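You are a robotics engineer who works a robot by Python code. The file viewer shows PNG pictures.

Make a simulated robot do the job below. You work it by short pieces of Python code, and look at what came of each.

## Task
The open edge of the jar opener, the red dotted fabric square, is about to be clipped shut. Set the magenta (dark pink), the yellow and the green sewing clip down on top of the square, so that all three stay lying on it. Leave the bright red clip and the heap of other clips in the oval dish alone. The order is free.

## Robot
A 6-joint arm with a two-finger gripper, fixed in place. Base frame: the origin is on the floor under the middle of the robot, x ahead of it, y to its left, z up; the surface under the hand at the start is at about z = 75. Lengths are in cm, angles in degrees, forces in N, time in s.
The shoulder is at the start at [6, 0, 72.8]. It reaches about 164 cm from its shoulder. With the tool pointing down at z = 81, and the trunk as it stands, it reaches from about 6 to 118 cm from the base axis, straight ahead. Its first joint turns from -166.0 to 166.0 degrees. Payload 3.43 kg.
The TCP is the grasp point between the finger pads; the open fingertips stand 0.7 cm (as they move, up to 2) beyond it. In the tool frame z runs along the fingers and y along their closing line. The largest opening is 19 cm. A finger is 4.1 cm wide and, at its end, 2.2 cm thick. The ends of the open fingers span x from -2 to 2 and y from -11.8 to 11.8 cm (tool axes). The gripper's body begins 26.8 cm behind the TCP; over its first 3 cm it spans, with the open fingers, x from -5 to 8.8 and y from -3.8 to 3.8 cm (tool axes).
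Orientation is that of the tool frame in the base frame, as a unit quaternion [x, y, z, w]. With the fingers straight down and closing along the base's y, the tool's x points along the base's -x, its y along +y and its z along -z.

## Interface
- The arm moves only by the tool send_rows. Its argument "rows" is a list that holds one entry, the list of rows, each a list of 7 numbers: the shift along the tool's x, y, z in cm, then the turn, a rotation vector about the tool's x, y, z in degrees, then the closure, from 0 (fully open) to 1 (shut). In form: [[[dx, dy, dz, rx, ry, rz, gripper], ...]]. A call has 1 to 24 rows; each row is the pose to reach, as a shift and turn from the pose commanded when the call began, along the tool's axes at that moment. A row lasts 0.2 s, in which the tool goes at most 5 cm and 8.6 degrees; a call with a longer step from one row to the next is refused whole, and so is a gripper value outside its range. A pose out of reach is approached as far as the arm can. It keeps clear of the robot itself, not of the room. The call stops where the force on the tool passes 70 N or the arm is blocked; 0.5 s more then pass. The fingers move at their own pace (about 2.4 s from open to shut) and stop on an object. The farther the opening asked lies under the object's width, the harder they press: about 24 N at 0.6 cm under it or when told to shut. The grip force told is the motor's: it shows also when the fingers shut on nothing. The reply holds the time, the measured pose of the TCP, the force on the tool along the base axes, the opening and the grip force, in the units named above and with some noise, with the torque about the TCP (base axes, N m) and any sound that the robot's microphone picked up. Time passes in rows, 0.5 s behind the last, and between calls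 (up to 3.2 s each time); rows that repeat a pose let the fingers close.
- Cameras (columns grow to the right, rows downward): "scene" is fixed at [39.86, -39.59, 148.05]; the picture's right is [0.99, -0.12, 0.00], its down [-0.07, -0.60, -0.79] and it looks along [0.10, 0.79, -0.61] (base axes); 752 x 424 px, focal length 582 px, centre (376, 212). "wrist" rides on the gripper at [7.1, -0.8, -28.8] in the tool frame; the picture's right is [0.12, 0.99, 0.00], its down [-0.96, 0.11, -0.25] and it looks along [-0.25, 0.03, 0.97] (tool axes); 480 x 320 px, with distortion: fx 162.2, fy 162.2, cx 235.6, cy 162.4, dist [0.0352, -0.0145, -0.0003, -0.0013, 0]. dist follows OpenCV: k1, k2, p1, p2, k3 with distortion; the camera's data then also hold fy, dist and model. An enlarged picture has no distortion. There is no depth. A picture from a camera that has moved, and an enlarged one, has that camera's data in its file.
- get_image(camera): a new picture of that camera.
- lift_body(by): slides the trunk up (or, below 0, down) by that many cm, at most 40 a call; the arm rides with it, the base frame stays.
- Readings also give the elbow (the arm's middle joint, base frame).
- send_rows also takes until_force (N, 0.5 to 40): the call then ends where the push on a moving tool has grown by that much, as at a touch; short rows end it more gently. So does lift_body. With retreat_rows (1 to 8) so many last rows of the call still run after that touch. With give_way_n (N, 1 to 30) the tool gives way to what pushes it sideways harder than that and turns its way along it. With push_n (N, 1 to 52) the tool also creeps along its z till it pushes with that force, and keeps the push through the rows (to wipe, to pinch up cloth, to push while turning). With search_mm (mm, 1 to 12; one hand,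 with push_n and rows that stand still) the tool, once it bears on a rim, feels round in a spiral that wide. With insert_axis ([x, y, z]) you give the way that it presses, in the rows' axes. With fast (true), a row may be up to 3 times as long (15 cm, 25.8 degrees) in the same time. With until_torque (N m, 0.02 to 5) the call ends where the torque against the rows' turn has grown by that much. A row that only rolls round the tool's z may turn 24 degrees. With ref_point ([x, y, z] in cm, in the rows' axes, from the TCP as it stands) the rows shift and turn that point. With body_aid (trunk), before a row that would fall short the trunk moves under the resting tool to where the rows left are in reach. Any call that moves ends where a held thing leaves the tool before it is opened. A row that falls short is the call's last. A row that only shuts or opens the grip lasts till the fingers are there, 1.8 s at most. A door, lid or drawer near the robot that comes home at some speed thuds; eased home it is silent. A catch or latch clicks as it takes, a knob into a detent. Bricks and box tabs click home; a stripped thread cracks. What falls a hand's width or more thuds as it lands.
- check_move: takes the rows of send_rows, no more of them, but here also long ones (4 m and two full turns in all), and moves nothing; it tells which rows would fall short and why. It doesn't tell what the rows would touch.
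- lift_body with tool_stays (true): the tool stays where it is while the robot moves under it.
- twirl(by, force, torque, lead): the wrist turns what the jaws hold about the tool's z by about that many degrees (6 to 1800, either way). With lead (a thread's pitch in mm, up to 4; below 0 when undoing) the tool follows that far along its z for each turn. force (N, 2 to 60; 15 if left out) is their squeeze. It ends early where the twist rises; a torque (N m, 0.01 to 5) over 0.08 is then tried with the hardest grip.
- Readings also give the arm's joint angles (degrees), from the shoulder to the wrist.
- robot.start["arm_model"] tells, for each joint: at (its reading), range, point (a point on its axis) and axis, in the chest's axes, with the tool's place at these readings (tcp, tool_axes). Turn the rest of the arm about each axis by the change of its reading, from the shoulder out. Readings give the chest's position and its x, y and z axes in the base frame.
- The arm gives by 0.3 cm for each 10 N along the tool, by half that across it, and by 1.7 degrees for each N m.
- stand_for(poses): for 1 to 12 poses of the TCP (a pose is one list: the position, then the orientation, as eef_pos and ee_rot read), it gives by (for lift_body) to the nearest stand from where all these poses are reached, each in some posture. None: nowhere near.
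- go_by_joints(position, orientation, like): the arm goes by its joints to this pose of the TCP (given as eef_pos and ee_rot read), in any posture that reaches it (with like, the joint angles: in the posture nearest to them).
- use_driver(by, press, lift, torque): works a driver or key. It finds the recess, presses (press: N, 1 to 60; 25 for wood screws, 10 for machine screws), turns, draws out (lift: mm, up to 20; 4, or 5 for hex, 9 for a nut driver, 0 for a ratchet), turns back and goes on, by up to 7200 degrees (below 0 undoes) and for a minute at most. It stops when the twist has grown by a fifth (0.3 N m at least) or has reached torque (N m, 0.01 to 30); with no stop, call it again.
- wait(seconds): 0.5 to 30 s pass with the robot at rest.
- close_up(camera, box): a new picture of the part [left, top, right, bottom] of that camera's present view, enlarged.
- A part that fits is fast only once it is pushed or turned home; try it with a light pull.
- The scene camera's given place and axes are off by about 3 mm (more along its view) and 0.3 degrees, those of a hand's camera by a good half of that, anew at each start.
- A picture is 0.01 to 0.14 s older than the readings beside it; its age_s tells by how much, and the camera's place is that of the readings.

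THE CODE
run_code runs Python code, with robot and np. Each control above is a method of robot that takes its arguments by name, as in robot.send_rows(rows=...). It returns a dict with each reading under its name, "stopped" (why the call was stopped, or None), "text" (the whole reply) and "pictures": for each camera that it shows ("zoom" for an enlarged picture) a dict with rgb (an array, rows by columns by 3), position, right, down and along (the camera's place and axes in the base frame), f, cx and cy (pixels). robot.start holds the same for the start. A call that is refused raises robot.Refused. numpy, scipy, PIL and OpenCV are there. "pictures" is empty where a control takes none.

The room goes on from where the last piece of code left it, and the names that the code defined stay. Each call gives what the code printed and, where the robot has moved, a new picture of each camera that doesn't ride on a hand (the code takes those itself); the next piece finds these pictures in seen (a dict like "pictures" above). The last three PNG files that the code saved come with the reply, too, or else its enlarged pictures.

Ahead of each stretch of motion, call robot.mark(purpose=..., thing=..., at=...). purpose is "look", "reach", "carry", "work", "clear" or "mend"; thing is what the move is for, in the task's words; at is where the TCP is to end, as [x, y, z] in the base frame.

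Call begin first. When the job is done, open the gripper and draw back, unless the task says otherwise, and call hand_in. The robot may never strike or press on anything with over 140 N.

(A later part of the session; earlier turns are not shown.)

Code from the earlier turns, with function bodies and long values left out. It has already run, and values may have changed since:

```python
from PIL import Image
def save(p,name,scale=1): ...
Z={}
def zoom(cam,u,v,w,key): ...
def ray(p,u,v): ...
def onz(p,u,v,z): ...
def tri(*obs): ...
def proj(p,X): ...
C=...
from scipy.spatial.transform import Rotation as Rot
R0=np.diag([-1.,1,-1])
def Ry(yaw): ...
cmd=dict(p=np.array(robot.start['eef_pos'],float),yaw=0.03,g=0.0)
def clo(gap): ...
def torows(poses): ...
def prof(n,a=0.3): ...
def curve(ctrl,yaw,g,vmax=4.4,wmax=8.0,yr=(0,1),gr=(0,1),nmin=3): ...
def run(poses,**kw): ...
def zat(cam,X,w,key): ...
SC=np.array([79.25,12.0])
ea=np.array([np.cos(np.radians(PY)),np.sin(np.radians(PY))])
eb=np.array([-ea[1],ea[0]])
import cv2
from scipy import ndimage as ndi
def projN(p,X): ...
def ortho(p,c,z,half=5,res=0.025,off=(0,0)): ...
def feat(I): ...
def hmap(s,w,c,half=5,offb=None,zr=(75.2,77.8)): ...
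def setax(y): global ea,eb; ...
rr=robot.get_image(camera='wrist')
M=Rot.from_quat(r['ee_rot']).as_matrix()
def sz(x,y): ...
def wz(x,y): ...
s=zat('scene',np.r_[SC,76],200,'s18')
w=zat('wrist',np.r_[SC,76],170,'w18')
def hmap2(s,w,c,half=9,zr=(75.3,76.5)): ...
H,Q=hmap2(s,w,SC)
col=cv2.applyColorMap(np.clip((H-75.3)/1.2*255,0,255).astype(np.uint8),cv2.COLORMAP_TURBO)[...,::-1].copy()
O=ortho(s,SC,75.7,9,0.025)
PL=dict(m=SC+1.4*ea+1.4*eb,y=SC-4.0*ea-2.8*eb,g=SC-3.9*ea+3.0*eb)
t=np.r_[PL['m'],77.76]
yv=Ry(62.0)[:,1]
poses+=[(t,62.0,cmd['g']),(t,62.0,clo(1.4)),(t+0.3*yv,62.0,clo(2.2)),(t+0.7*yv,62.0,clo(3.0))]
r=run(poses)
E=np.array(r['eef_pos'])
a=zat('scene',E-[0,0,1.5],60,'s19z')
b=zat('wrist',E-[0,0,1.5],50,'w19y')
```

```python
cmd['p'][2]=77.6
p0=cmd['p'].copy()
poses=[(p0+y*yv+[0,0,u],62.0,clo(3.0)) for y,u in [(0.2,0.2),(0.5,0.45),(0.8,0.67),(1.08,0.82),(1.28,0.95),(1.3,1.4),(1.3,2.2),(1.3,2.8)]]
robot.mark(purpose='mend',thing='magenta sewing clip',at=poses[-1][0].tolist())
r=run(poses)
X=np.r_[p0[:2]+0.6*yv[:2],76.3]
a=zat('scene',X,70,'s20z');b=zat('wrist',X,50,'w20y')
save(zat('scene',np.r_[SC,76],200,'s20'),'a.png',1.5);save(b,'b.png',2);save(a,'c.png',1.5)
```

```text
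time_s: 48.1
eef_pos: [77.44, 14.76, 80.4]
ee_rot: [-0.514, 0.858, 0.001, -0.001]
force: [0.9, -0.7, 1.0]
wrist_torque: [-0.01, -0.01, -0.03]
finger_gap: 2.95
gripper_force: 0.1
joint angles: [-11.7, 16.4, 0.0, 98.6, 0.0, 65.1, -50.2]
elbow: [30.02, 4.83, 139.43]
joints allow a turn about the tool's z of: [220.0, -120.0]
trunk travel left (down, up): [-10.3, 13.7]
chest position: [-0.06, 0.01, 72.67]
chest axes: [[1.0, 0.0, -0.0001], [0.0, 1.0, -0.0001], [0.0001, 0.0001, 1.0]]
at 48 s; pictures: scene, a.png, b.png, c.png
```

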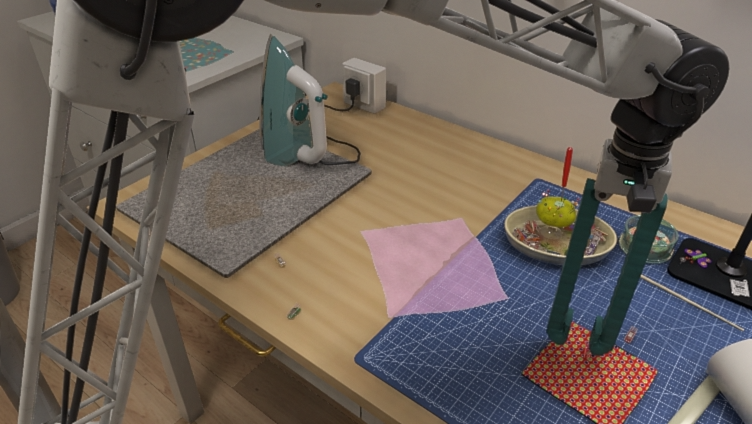

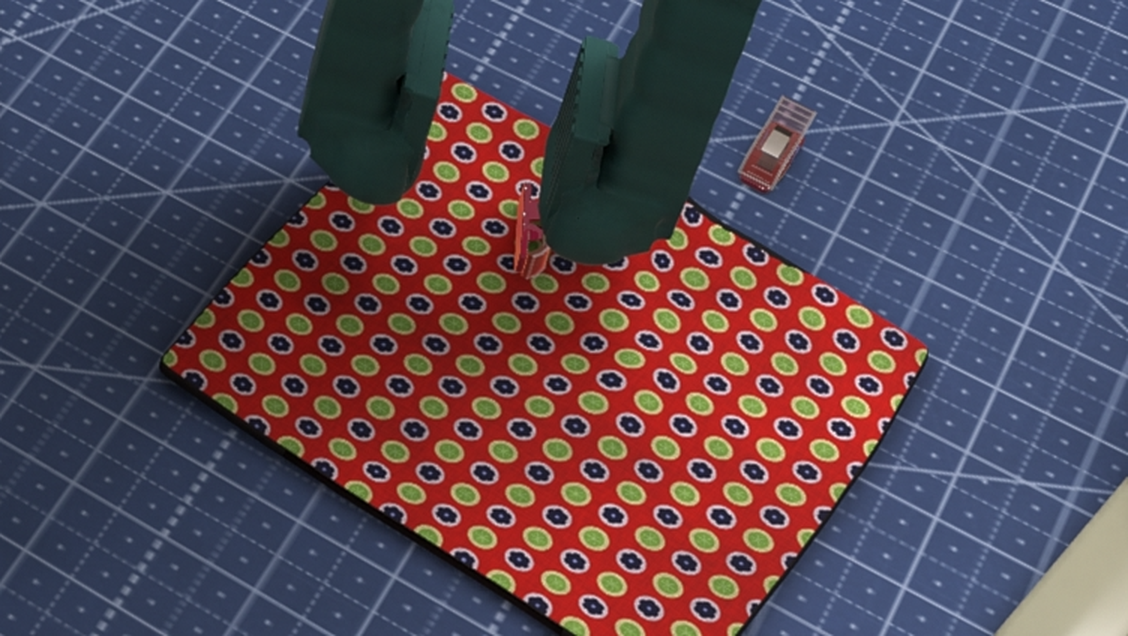

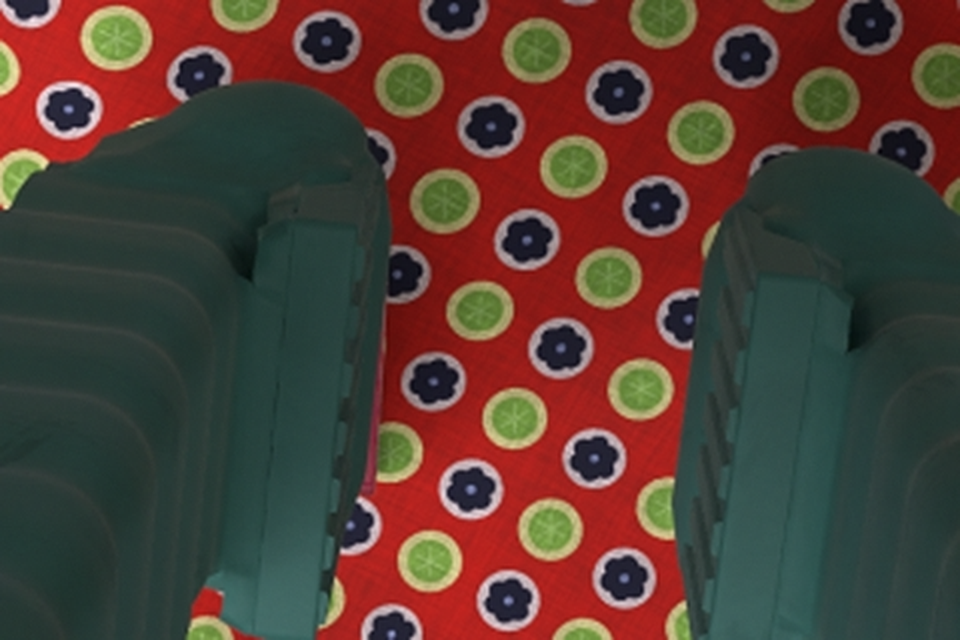

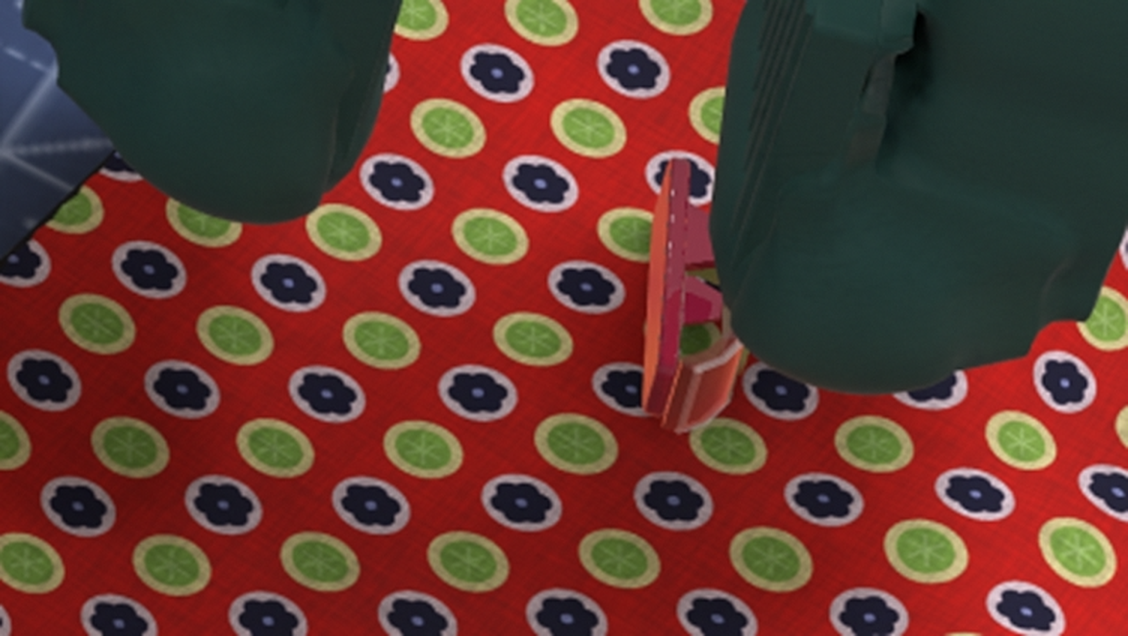

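```python
poses=[(p0+y*yv+[0,0,u],62.0,clo(3.0)) for y,u in [(0.9,2.55),(0.3,2.0),(0.0,1.3),(0.0,0.6),(0.05,0.2),(0.25,0.12),(0.52,0.3),(0.82,0.45),(1.12,0.55),(1.38,0.65),(1.5,0.9),(1.5,1.6),(1.5,2.4),(1.5,2.9)]]
robot.mark(purpose='mend',thing='magenta sewing clip',at=poses[-1][0].tolist())
r=run(poses)
a=zat('scene',X,70,'s21z');b=zat('wrist',X,50,'w21y')
save(zat('scene',np.r_[SC,76],200,'s21'),'a.png',1.5);save(b,'b.png',2);save(a,'c.png',1.5)
```

```text
time_s: 51.1
eef_pos: [77.19, 14.86, 80.47]
ee_rot: [-0.514, 0.858, 0.001, -0.001]
force: [-0.5, 0.4, -0.2]
wrist_torque: [0.0, -0.03, -0.01]
finger_gap: 2.95
gripper_force: 0.0
joint angles: [-11.8, 16.3, 0.0, 98.7, 0.0, 65.1, -50.1]
elbow: [29.88, 5.0, 139.27]
joints allow a turn about the tool's z of: [220.0, -120.0]
trunk travel left (down, up): [-10.3, 13.7]
chest position: [-0.07, 0.01, 72.67]
chest axes: [[1.0, 0.0, 0.0], [0.0, 1.0, -0.0001], [0.0, 0.0001, 1.0]]
at 51 s; pictures: scene, a.png, b.png, c.png
```

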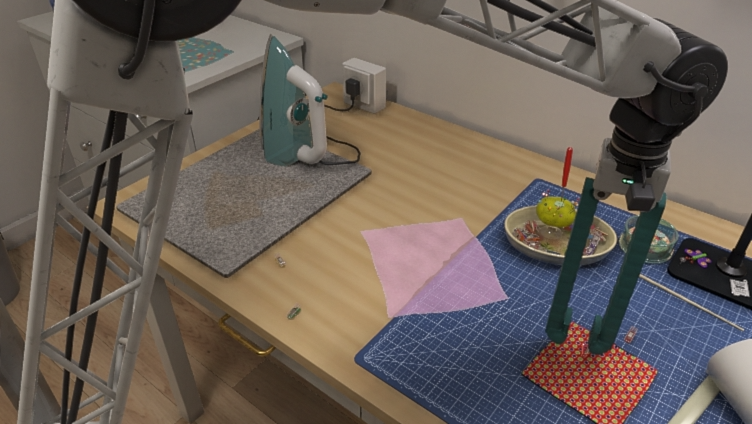

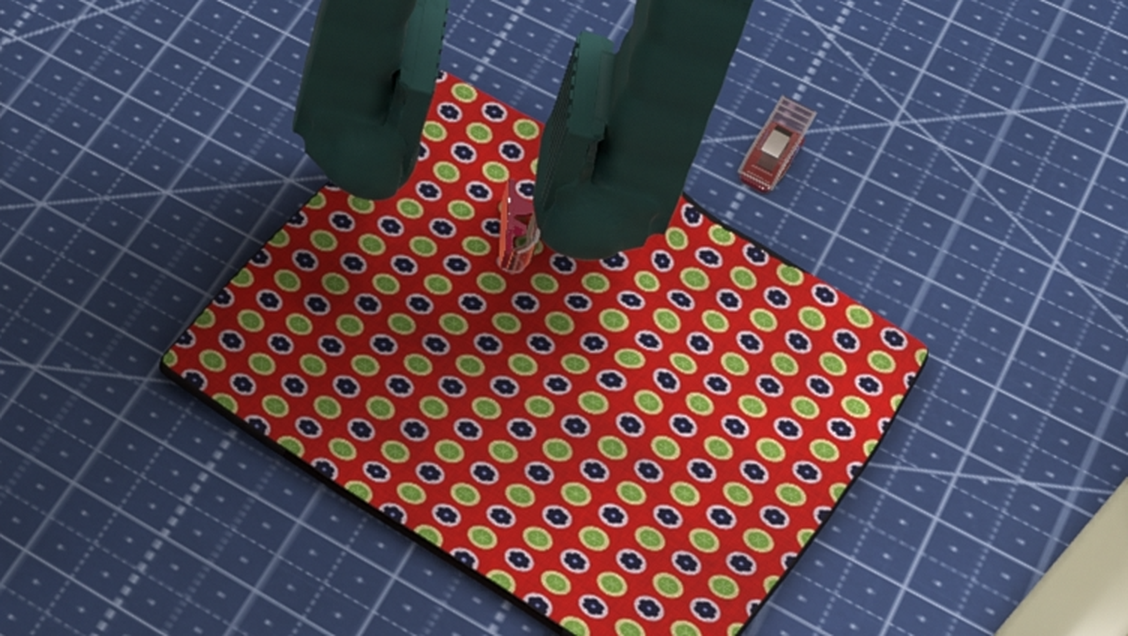

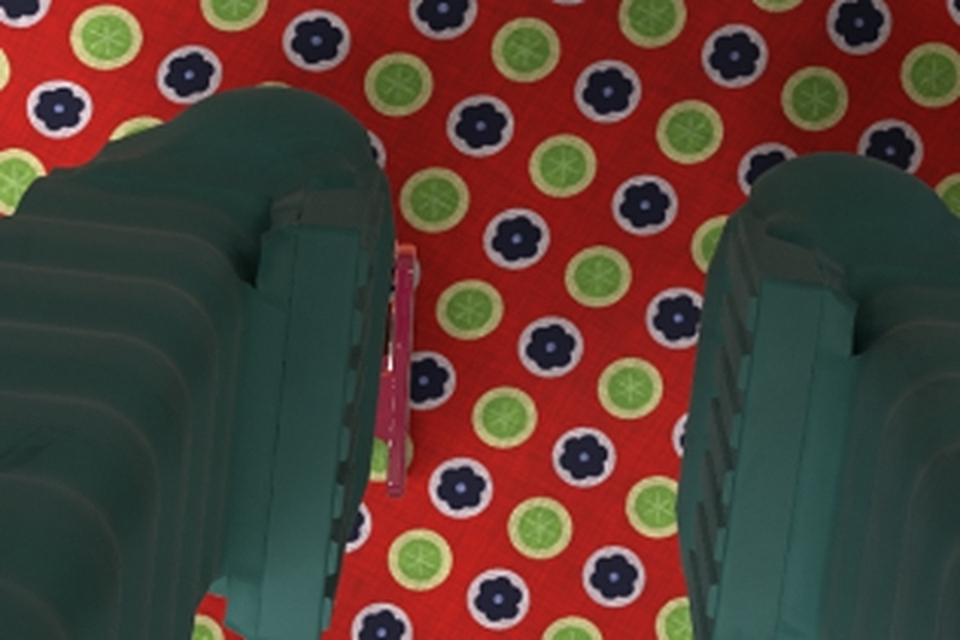

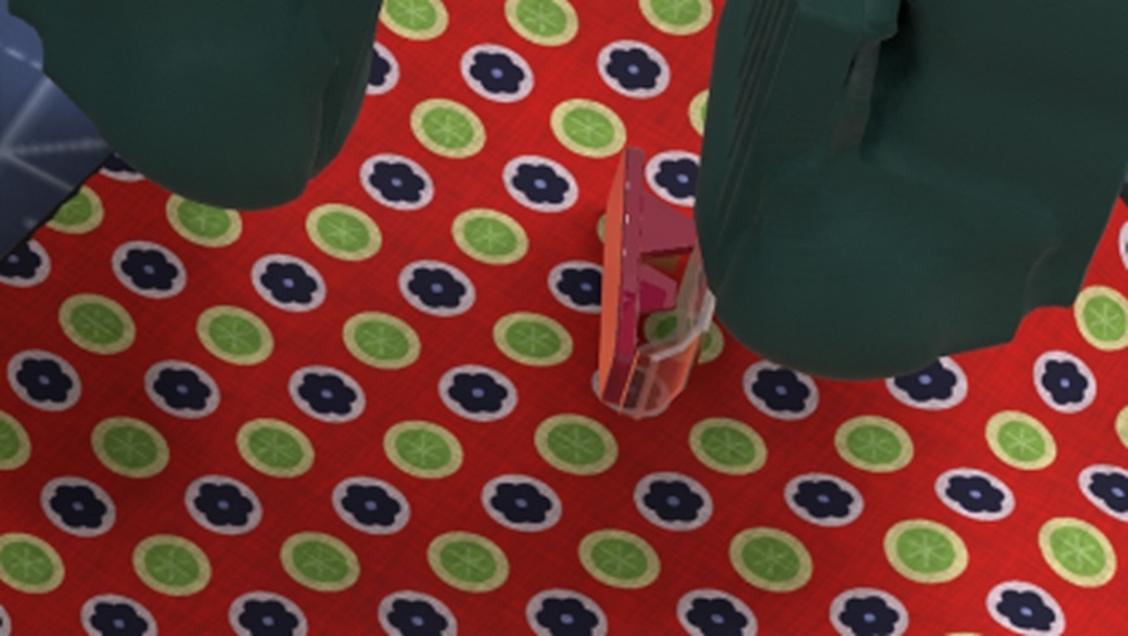

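```python
cmd.update(p=np.array([77.22,14.93,80.48]),yaw=61.9)
Py=np.array([onz(Z['sy'],256+a[0]/3,92+a[1]/3,z) for (a,b),z in zip(C['y'],(76.3,76.3,75.47,75.47))]);print(Py.mean(0))
tgt=np.array([31.95,41.7,79.8])
poses=curve([cmd['p']+[-3,2,7],tgt+[3,-2,9],tgt],117.8,clo(2.9),yr=(0.03,0.92))
print(robot.check_move(rows=[torows(poses)])['text'])
robot.mark(purpose='reach',thing='yellow sewing clip',at=[31.95,41.7,77.15])
r=run(poses)
save(zat('scene',[31.95,41.7,77],90,'s22'),'a.png',1.5)
save(zat('wrist',[31.95,41.7,76.5],60,'w22'),'b.png',2)
save(zat('scene',np.r_[SC,76],200,'s22b'),'c.png',1.5)
```

```text
[31.91 41.85 75.88]
rows 17 len 55.4 max step 4.26 4.83
would fall short: row 14, 15, 16, 17 (row 14: the arm would meet the robot's body; short by 1.4 cm and 2.0 degrees; no clear posture reaches the last pose from here; it does with the tool turned by [4.0, 14.0, 0.0] degrees about the base axes; with body_aid the robot looks for a place from which the rows are in reach)
time_s: 54.5
eef_pos: [36.11, 39.02, 83.39]
ee_rot: [0.847, -0.531, 0.002, 0.0]
force: [0.6, -0.3, 0.1]
wrist_torque: [0.04, 0.17, 0.02]
finger_gap: 2.95
gripper_force: 0.1
joint angles: [-52.6, -2.7, 0.0, 119.4, -0.2, 63.4, -63.3]
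elbow: [7.04, 0.9, 144.03]
out of reach, approached as far as the arm can: row 14 (row 14: the arm would meet the robot's body; short by 1.4 cm and 2.0 degrees)
joints allow a turn about the tool's z of: [230.0, -100.0]
trunk travel left (down, up): [-10.3, 13.7]
chest position: [-0.06, 0.01, 72.67]
chest axes: [[1.0, -0.0001, -0.0001], [0.0001, 1.0, -0.0002], [0.0001, 0.0002, 1.0]]
at 54 s; pictures: scene, a.png, b.png, c.png
```

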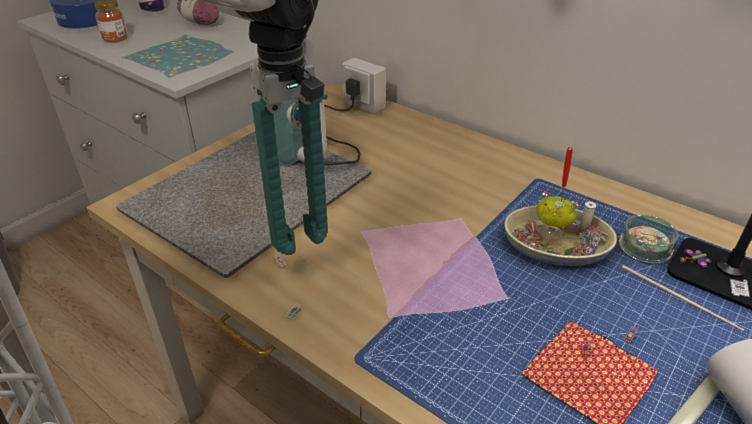

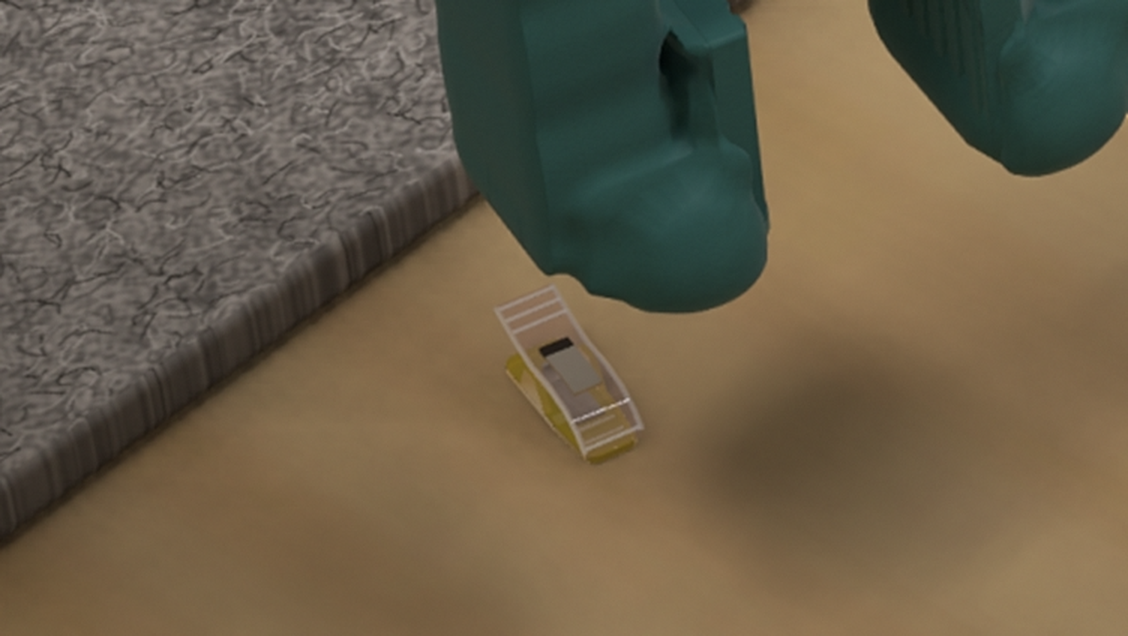

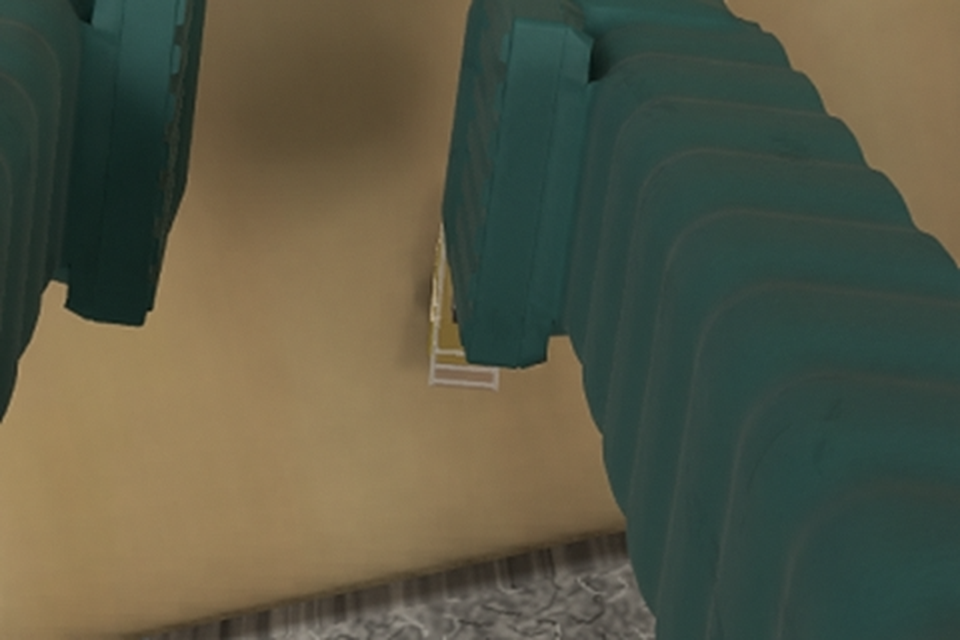

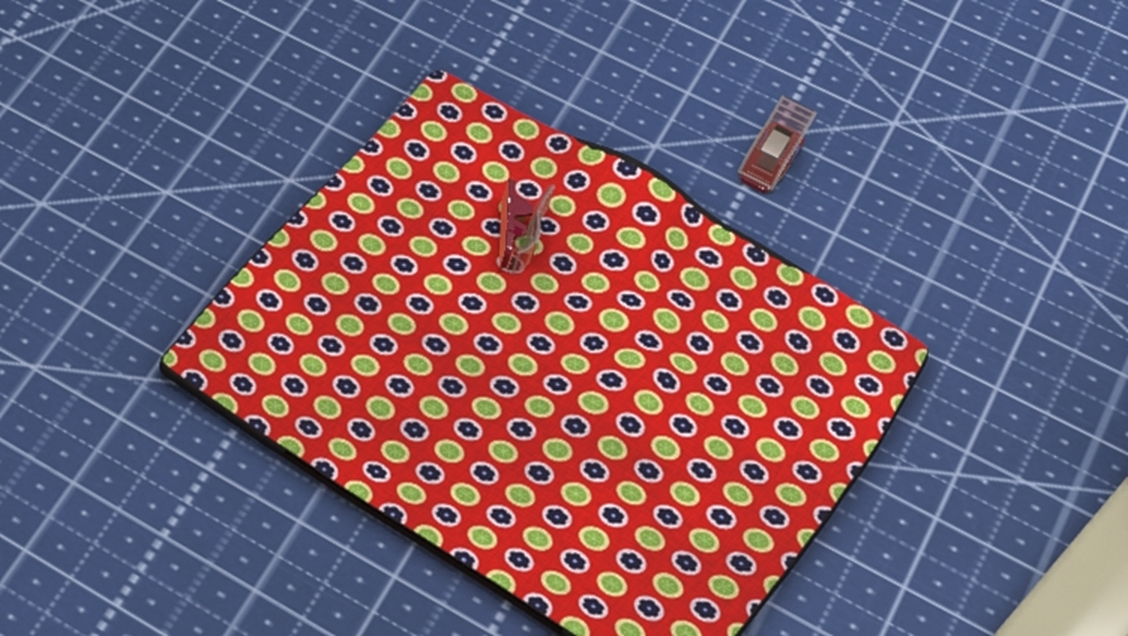

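```python
E=np.array(r['eef_pos']);M=Rot.from_quat(r['ee_rot']).as_matrix()
Pg=np.array([onz(Z['sg'],256+a[0]/3,92+a[1]/3,z) for (a,b),z in zip(C['g'],(76.3,76.3,75.47,75.47))]);print(Pg.mean(0))
def Rt(yaw,pitch=0,roll=0): return Ry(yaw)@Rot.from_euler('y',pitch,degrees=True).as_matrix()@Rot.from_euler('x',roll,degrees=True).as_matrix()
def rowto(p,R,g,E=None,M=None): return [*map(float,M.T@(np.array(p)-E)),*map(float,Rot.from_matrix(M.T@R).as_rotvec(degrees=True)),float(g)]
def pose(p,R): return [*map(float,p),*map(float,Rot.from_matrix(R).as_quat())]
Y=np.array([31.95,41.75,77.1]);G=np.array([34.35,28.8,77.1])
for n,P,h in(('y',Y,117.8),('g',G,48.4)):
    for yaw in (h,h-180):
        print(n,yaw,robot.stand_for(poses=[pose(P,Rt(yaw))])['text'])
    for pitch in (0,5,10,15,20,25,30):
        R=Rt(h,pitch)
        print(n,pitch,R[:,2],robot.check_move(rows=[[rowto(P,R,cmd['g'],E,M)]])['text'],'|',robot.stand_for(poses=[pose(P,R)])['text'])
```

```text
[34.28 28.83 75.88]
y 117.8 by: None
y -62.2 by: None
y 0 [ 0.  0. -1.] would fall short: row 1 (row 1: the arm would meet the robot's body; short by 8.0 cm and 2.0 degrees; no clear posture reaches the last pose from here; it does with the tool turned by [4.0, 14.0, 0.0] degrees about the base axes; with body_aid the robot looks for a place from which the rows are in reach) | by: None
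y 5 [ 0.04 -0.08 -1.  ] would fall short: row 1 (row 1: the arm would meet the robot's body; short by 8.0 cm and 6.0 degrees; no clear posture reaches the last pose from here; it does with the tool turned by [13.0, 7.0, 0.0] degrees about the base axes; with body_aid the robot looks for a place from which the rows are in reach) | by: None
y 10 [ 0.08 -0.15 -0.98] would fall short: row 1 (row 1: the arm would meet the robot's body; short by 8.0 cm and 10.0 degrees; no clear posture reaches the last pose from here; it does with the tool turned by [-14.0, 26.0, -5.0] degrees about the base axes; with body_aid the robot looks for a place from which the rows are in reach) | by: None
y 15 [ 0.12 -0.23 -0.97] would fall short: row 1 (row 1: the arm would meet the robot's body; short by 8.0 cm and 14.0 degrees; no clear posture reaches the last pose from here; it does with the tool turned by [-28.0, 8.0, -5.0] degrees about the base axes; with body_aid the robot looks for a place from which the rows are in reach) | by: None
y 20 [ 0.16 -0.3  -0.94] would fall short: row 1 (row 1: the arm would meet the robot's body; short by 8.0 cm and 20.0 degrees; no clear posture reaches the last pose from here; it does with the tool turned by [-28.0, 8.0, -7.0] degrees about the base axes; with body_aid the robot looks for a place from which the rows are in reach) | by: None
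y 25 [ 0.2  -0.37 -0.91] would fall short: row 1 (row 1: the arm would meet the robot's body; short by 8.0 cm and 25.0 degrees; no clear posture reaches the last pose from here; it does with the tool turned by [-27.0, -14.0, 0.0] degrees about the base axes; with body_aid the robot looks for a place from which the rows are in reach) | by: None
y 30 [ 0.23 -0.44 -0.87] would fall short: row 1 (row 1: the arm would meet the robot's body; short by 8.0 cm and 29.0 degrees; no clear posture reaches the last pose from here; it does with the tool turned by [-27.0, -14.0, 0.0] degrees about the base axes; with body_aid the robot looks for a place from which the rows are in reach) | by: None
g 48.4 by: 0.0
g -131.6 by: None
g 0 [ 0.  0. -1.] every row is in reach | by: 0.0
g 5 [-0.06 -0.07 -1.  ] every row is in reach | by: 0.0
g 10 [-0.12 -0.13 -0.98] every row is in reach | by: 0.0
g 15 [-0.17 -0.19 -0.97] would fall short: row 1 (row 1: the arm would meet the robot's body; short by 11.6 cm and 66.0 degrees; another posture of the arm reaches the last pose; with body_aid the robot looks for a place from which the rows are in reach) | by: 0.0
g 20 [-0.23 -0.26 -0.94] would fall short: row 1 (row 1: the arm would meet the robot's body; short by 11.9 cm and 69.0 degrees; another posture of the arm reaches the last pose; with body_aid the robot looks for a place from which the rows are in reach) | by: 0.0
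g 25 [-0.28 -0.32 -0.91] would fall short: row 1 (row 1: the arm would meet the robot's body; short by 12.0 cm and 70.0 degrees; another posture of the arm reaches the last pose; with body_aid the robot looks for a place from which the rows are in reach) | by: 0.0
g 30 [-0.33 -0.37 -0.87] would fall short: row 1 (row 1: the arm would meet the robot's body; short by 12.0 cm and 72.0 degrees; another posture of the arm reaches the last pose; with body_aid the robot looks for a place from which the rows are in reach) | by: 0.0
at 54 s; pictures: scene
```

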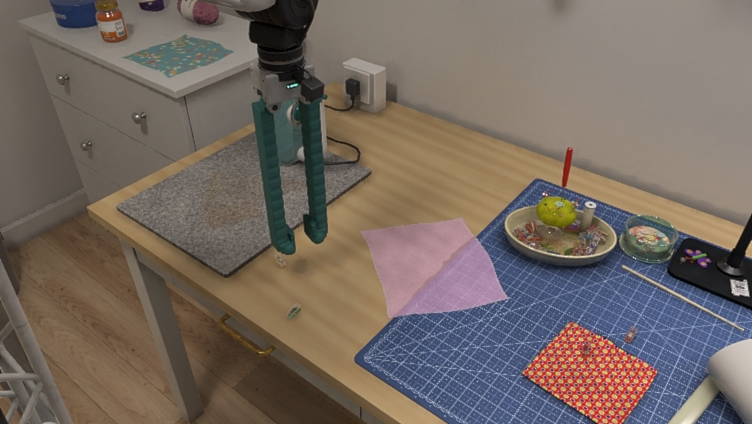

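```python
for pitch in (-5,-6,-7,-8,-9,-10,-12,-15):
    R=Rt(117.8,pitch)
    Wc=Y-41.5*R[:,2]
    print(pitch,R[:,2],'az',round(np.degrees(np.arctan2(Wc[1],Wc[0]-6)),1),robot.check_move(rows=[[rowto(Y+[0,0,2.7],R,cmd['g'],E,M),rowto(Y+[-0.3,0.5,0],R,cmd['g'],E,M)]])['text'][:130])
print(tri((Z['s22'],496/1.5,308/1.5),(Z['w22'],498/2,389/2)),tri((Z['s22'],555/1.5,285/1.5),(Z['w22'],430/2,384/2)))
print(Py)
```

```text
-5 [-0.04  0.08 -1.  ] az 54.4 would fall short: row 1, 2 (row 1: the arm would meet the robot's body; short by 6.0 cm and 6.0 degrees; no clear posture reaches 
-6 [-0.05  0.09 -0.99] az 53.6 would fall short: row 1, 2 (row 1: the arm would meet the robot's body; short by 6.0 cm and 6.0 degrees; no clear posture reaches 
-7 [-0.06  0.11 -0.99] az 52.8 would fall short: row 1, 2 (row 1: the arm would meet the robot's body; short by 5.7 cm and 7.0 degrees; no clear posture reaches 
-8 [-0.06  0.12 -0.99] az 52.0 every row is in reach
-9 [-0.07  0.14 -0.99] az 51.2 every row is in reach
-10 [-0.08  0.15 -0.98] az 50.4 every row is in reach
-12 [-0.1   0.18 -0.98] az 48.7 every row is in reach
-15 [-0.12  0.23 -0.97] az 46.2 every row is in reach
(array([31.05, 42.43, 76.62]), [0.142, 0.142]) (array([31.9 , 42.91, 76.56]), [0.144, 0.144])
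[[30.85 42.83 76.3 ]
 [31.72 43.27 76.3 ]
 [32.12 40.43 75.47]
 [32.95 40.88 75.47]]
at 54 s; pictures: scene
```

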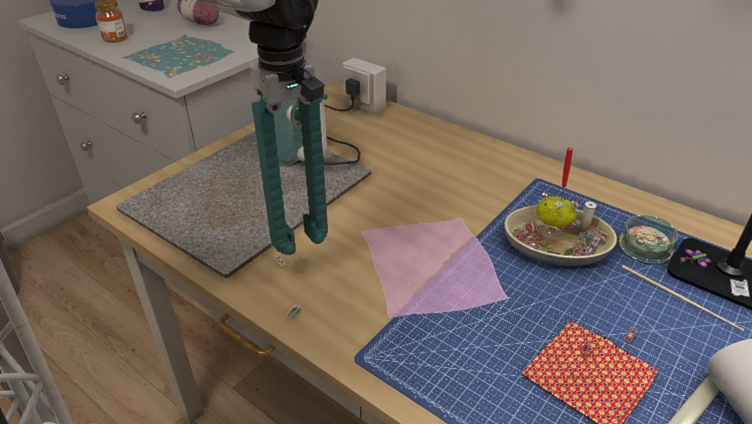

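```python
Mz=M@R0.T
cmd.update(p=E.copy(),yaw=float(np.degrees(np.arctan2(Mz[1,0],Mz[0,0]))),pitch=0.0);print(cmd)
def torows(poses):
    Rc=Rt(cmd['yaw'],cmd['pitch'])
    return [rowto(p,Rt(yaw,pt),g,cmd['p'],Rc) for p,yaw,g,pt in poses]
def addp(poses,pitch,rng=(0,1)):
    X=np.array([cmd['p']]+[p[0] for p in poses]);s=np.cumsum(np.linalg.norm(np.diff(X,axis=0),axis=1));s/=max(s[-1],1e-9)
    return [(*p,cmd['pitch']+(pitch-cmd['pitch'])*float(np.clip((si-rng[0])/(rng[1]-rng[0]),0,1))) for p,si in zip(poses,s)]
def run(poses,**kw):
    rows=torows(poses);c=robot.check_move(rows=[rows])['text']
    if 'every row is in reach' not in c: raise RuntimeError(c)
    r=robot.send_rows(rows=[rows],**kw);print(r['text'])
    p,yaw,g,pt=poses[-1]
    cmd.update(p=np.array(p,float),yaw=float(yaw),g=float(g),pitch=float(pt))
    if r['stopped'] is not None:
        print('STOPPED');cmd['p'][2]=r['eef_pos'][2]
    return r
tgt=np.array([31.94,41.53,79.6])
poses=addp(curve([tgt+[0.5,-0.4,2.5],tgt],117.8,clo(2.9),nmin=6),-9,(0,0.8))
robot.mark(purpose='reach',thing='yellow sewing clip',at=[31.94,41.53,77.3])
r=run(poses)
save(zat('scene',[31.95,41.7,77.5],110,'s23'),'a.png',2)
save(zat('wrist',[31.95,41.7,76.5],60,'w23'),'b.png',3)
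```

```text
{'p': array([36.11, 39.02, 83.39]), 'yaw': 115.8310705033312, 'g': 0.8473684210526315, 'pitch': 0.0}
rows 6 len 6.4 max step 1.8 0.55
time_s: 56.0
eef_pos: [31.96, 41.48, 79.49]
ee_rot: [0.854, -0.514, -0.068, -0.039]
force: [0.0, 0.5, 0.3]
wrist_torque: [-0.02, 0.0, 0.01]
finger_gap: 2.95
gripper_force: 0.0
joint angles: [-51.1, -3.7, 0.0, 125.7, 10.1, 55.0, -72.5]
elbow: [6.3, 0.14, 143.59]
joints allow a turn about the tool's z of: [240.0, -100.0]
trunk travel left (down, up): [-10.3, 13.7]
chest position: [-0.07, 0.01, 72.67]
chest axes: [[1.0, 0.0, 0.0], [0.0, 1.0, -0.0002], [0.0, 0.0002, 1.0]]
at 56 s; pictures: scene, a.png, b.png
```

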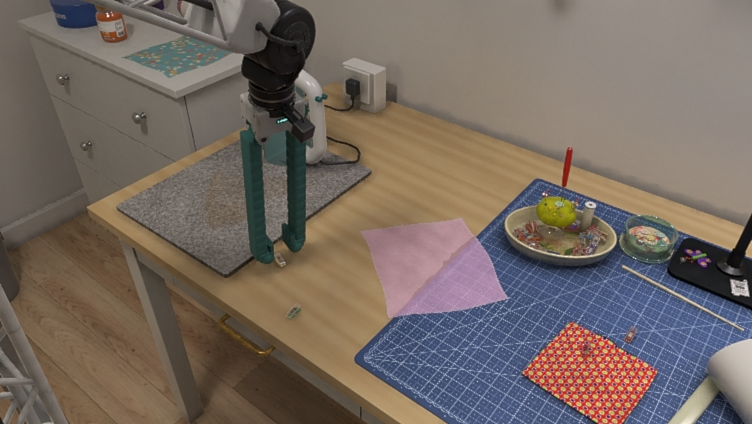

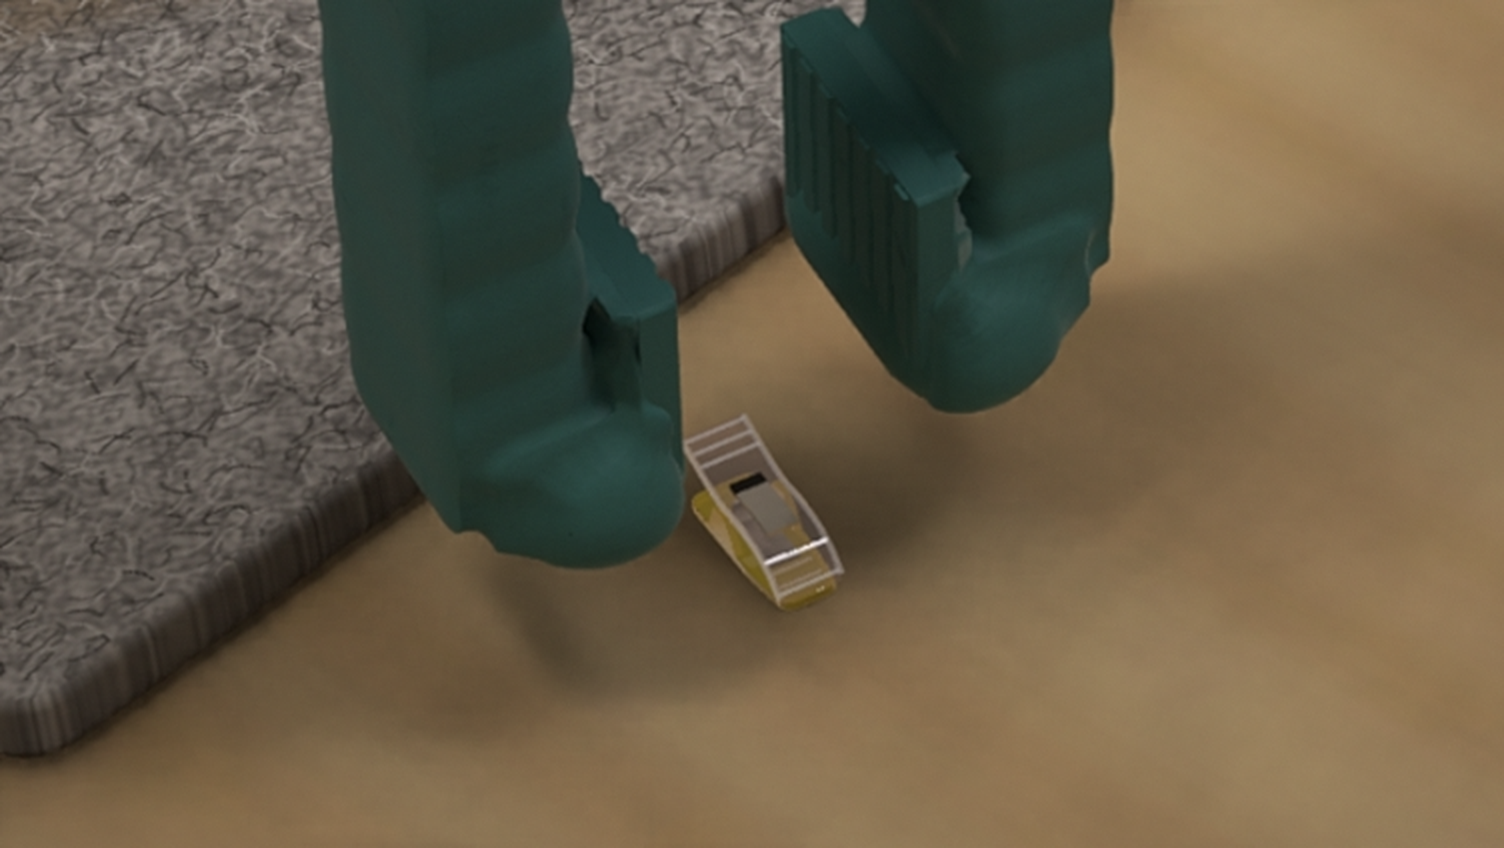

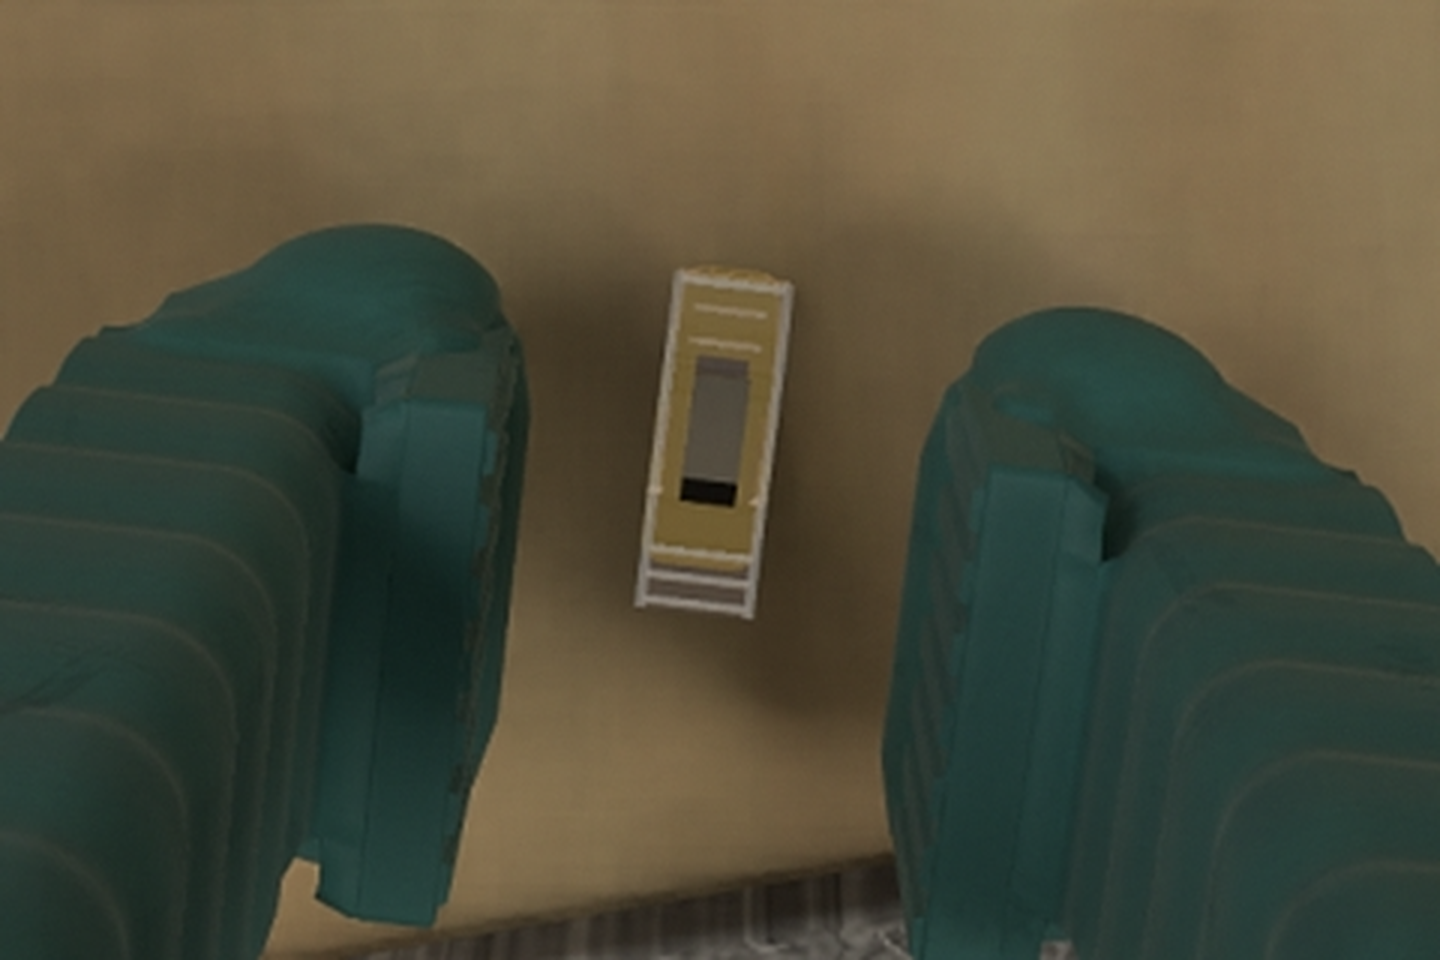

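```python
cmd['p'][2]=79.52
xy=cmd['p'][:2].copy()
zs=[79.2,78.7,78.2,77.8,77.55,77.4,77.3,77.2,77.1,77.0,76.9]
r=run([(np.r_[xy,z],117.8,cmd['g'],-9) for z in zs],until_force=2.0)
zt=r['eef_pos'][2];print(r['stopped'],zt)
if r['stopped'] is None: up=max(0,zt-cmd['p'][2])+0.06
else: up=0.08
t=cmd['p']+[0,0,up]
r=run([(t,117.8,clo(g),-9) for g in (2.2,1.5,0.9,0.3,0.3)])
zgy=r['eef_pos'][2]
save(zat('scene',[31.95,41.7,76.5],90,'s24'),'a.png',1.5)
save(zat('wrist',[31.95,41.7,76],50,'w24'),'b.png',2)
```

```text
time_s: 58.6
eef_pos: [32.04, 41.59, 77.22]
ee_rot: [0.854, -0.514, -0.068, -0.039]
force: [-0.5, 0.4, 0.6]
wrist_torque: [-0.01, 0.0, 0.0]
finger_gap: 2.95
gripper_force: 0.1
joint angles: [-51.1, -2.7, 0.0, 127.7, 10.5, 52.0, -73.1]
elbow: [6.78, 1.05, 143.92]
joints allow a turn about the tool's z of: [240.0, -100.0]
trunk travel left (down, up): [-10.3, 13.7]
chest position: [-0.07, 0.01, 72.67]
chest axes: [[1.0, 0.0, 0.0], [0.0, 1.0, -0.0001], [0.0, 0.0001, 1.0]]
stopped in row 11: the force on the tool changed by as much as was asked; the commanded pose now lies on the row's line, as far along as the tool got
STOPPED
stopped in row 11: the force on the tool changed by as much as was asked; the commanded pose now lies on the row's line, as far along as the tool got 77.22
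time_s: 60.9
eef_pos: [31.89, 41.53, 77.28]
ee_rot: [0.854, -0.514, -0.068, -0.039]
force: [0.0, 0.4, 0.9]
mean force: [-0.05, 0.07, 0.29]
wrist_torque: [-0.04, -0.02, 0.01]
finger_gap: 0.67
gripper_force: 23.7
joint angles: [-51.1, -2.8, 0.0, 127.6, 10.5, 52.1, -73.1]
elbow: [6.83, 1.1, 143.61]
joints allow a turn about the tool's z of: [240.0, -100.0]
trunk travel left (down, up): [-10.3, 13.7]
chest position: [-0.07, 0.01, 72.67]
chest axes: [[1.0, 0.0, 0.0], [0.0, 1.0, -0.0001], [0.0, 0.0001, 1.0]]
at 61 s; pictures: scene, a.png, b.png
```

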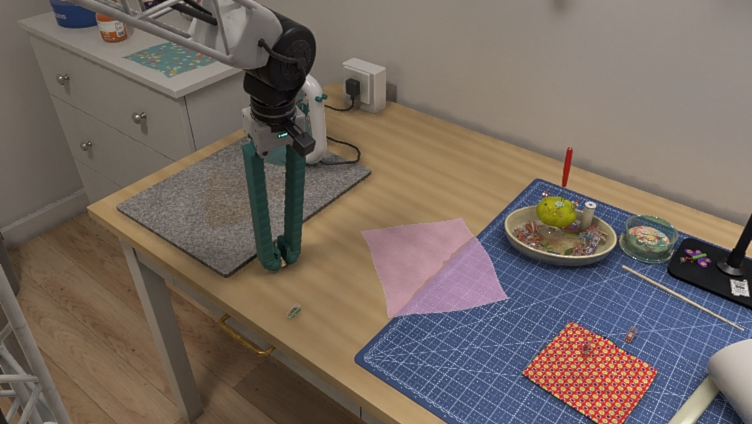

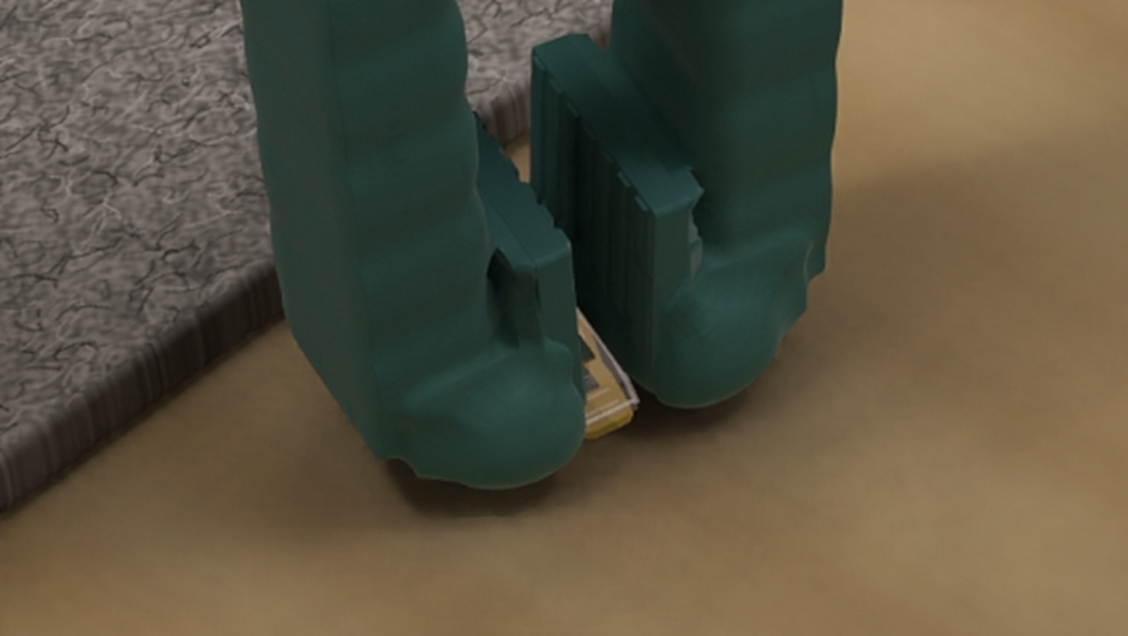

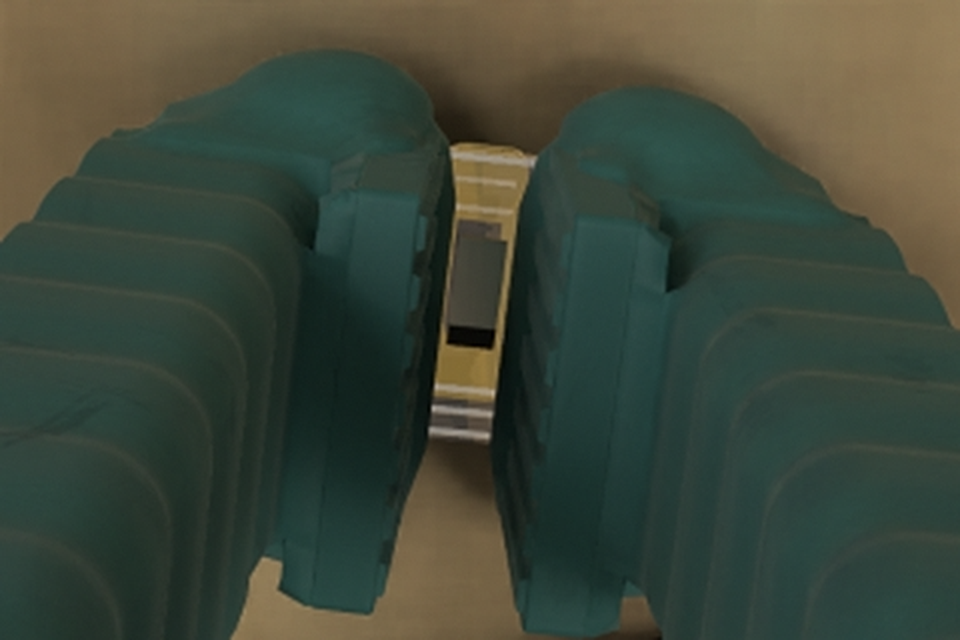

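```python
PL['y']=np.array([78.2,6.7]);PL['g']=np.array([73.95,11.8])
tgt=np.r_[PL['y'],79.0]
poses=addp(curve([cmd['p']+[0,0,7],[55,24,84],tgt+[0,0,6],tgt],70,cmd['g'],yr=(0.05,0.92),vmax=4.0),-9)
print(np.array([p[0] for p in poses])[[0,1,2,3,4,9,-5,-4,-3,-2,-1]])
robot.mark(purpose='carry',thing='yellow sewing clip',at=[*map(float,PL['y']),78.0])
r=run(poses)
save(zat('scene',tgt-[0,0,2],90,'s25'),'a.png',2)
save(zat('wrist',tgt-[0,0,2],60,'w25'),'b.png',3)
```

```text
rows 20 len 61.2 max step 3.82 3.43
[[31.96 41.52 77.61]
 [32.41 41.17 78.82]
 [34.07 39.92 80.26]
 [36.67 37.94 81.37]
 [39.64 35.69 82.14]
 [54.84 24.23 83.59]
 [73.11 10.5  82.42]
 [75.8   8.49 81.59]
 [77.6   7.15 80.43]
 [78.18  6.72 79.31]
 [78.2   6.7  79.  ]]
time_s: 65.1
eef_pos: [78.21, 6.89, 78.9]
ee_rot: [-0.571, 0.817, 0.045, 0.064]
force: [0.9, -0.9, 0.8]
wrist_torque: [0.0, -0.03, -0.03]
finger_gap: 0.67
gripper_force: 24.4
joint angles: [-0.6, 14.7, 0.0, 103.6, 9.9, 58.9, -74.3]
elbow: [28.61, 0.25, 139.84]
joints allow a turn about the tool's z of: [240.0, -90.0]
trunk travel left (down, up): [-10.3, 13.7]
chest position: [-0.06, 0.01, 72.67]
chest axes: [[1.0, 0.0, -0.0001], [0.0, 1.0, -0.0001], [0.0001, 0.0001, 1.0]]
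at 65 s; pictures: scene, a.png, b.png
```

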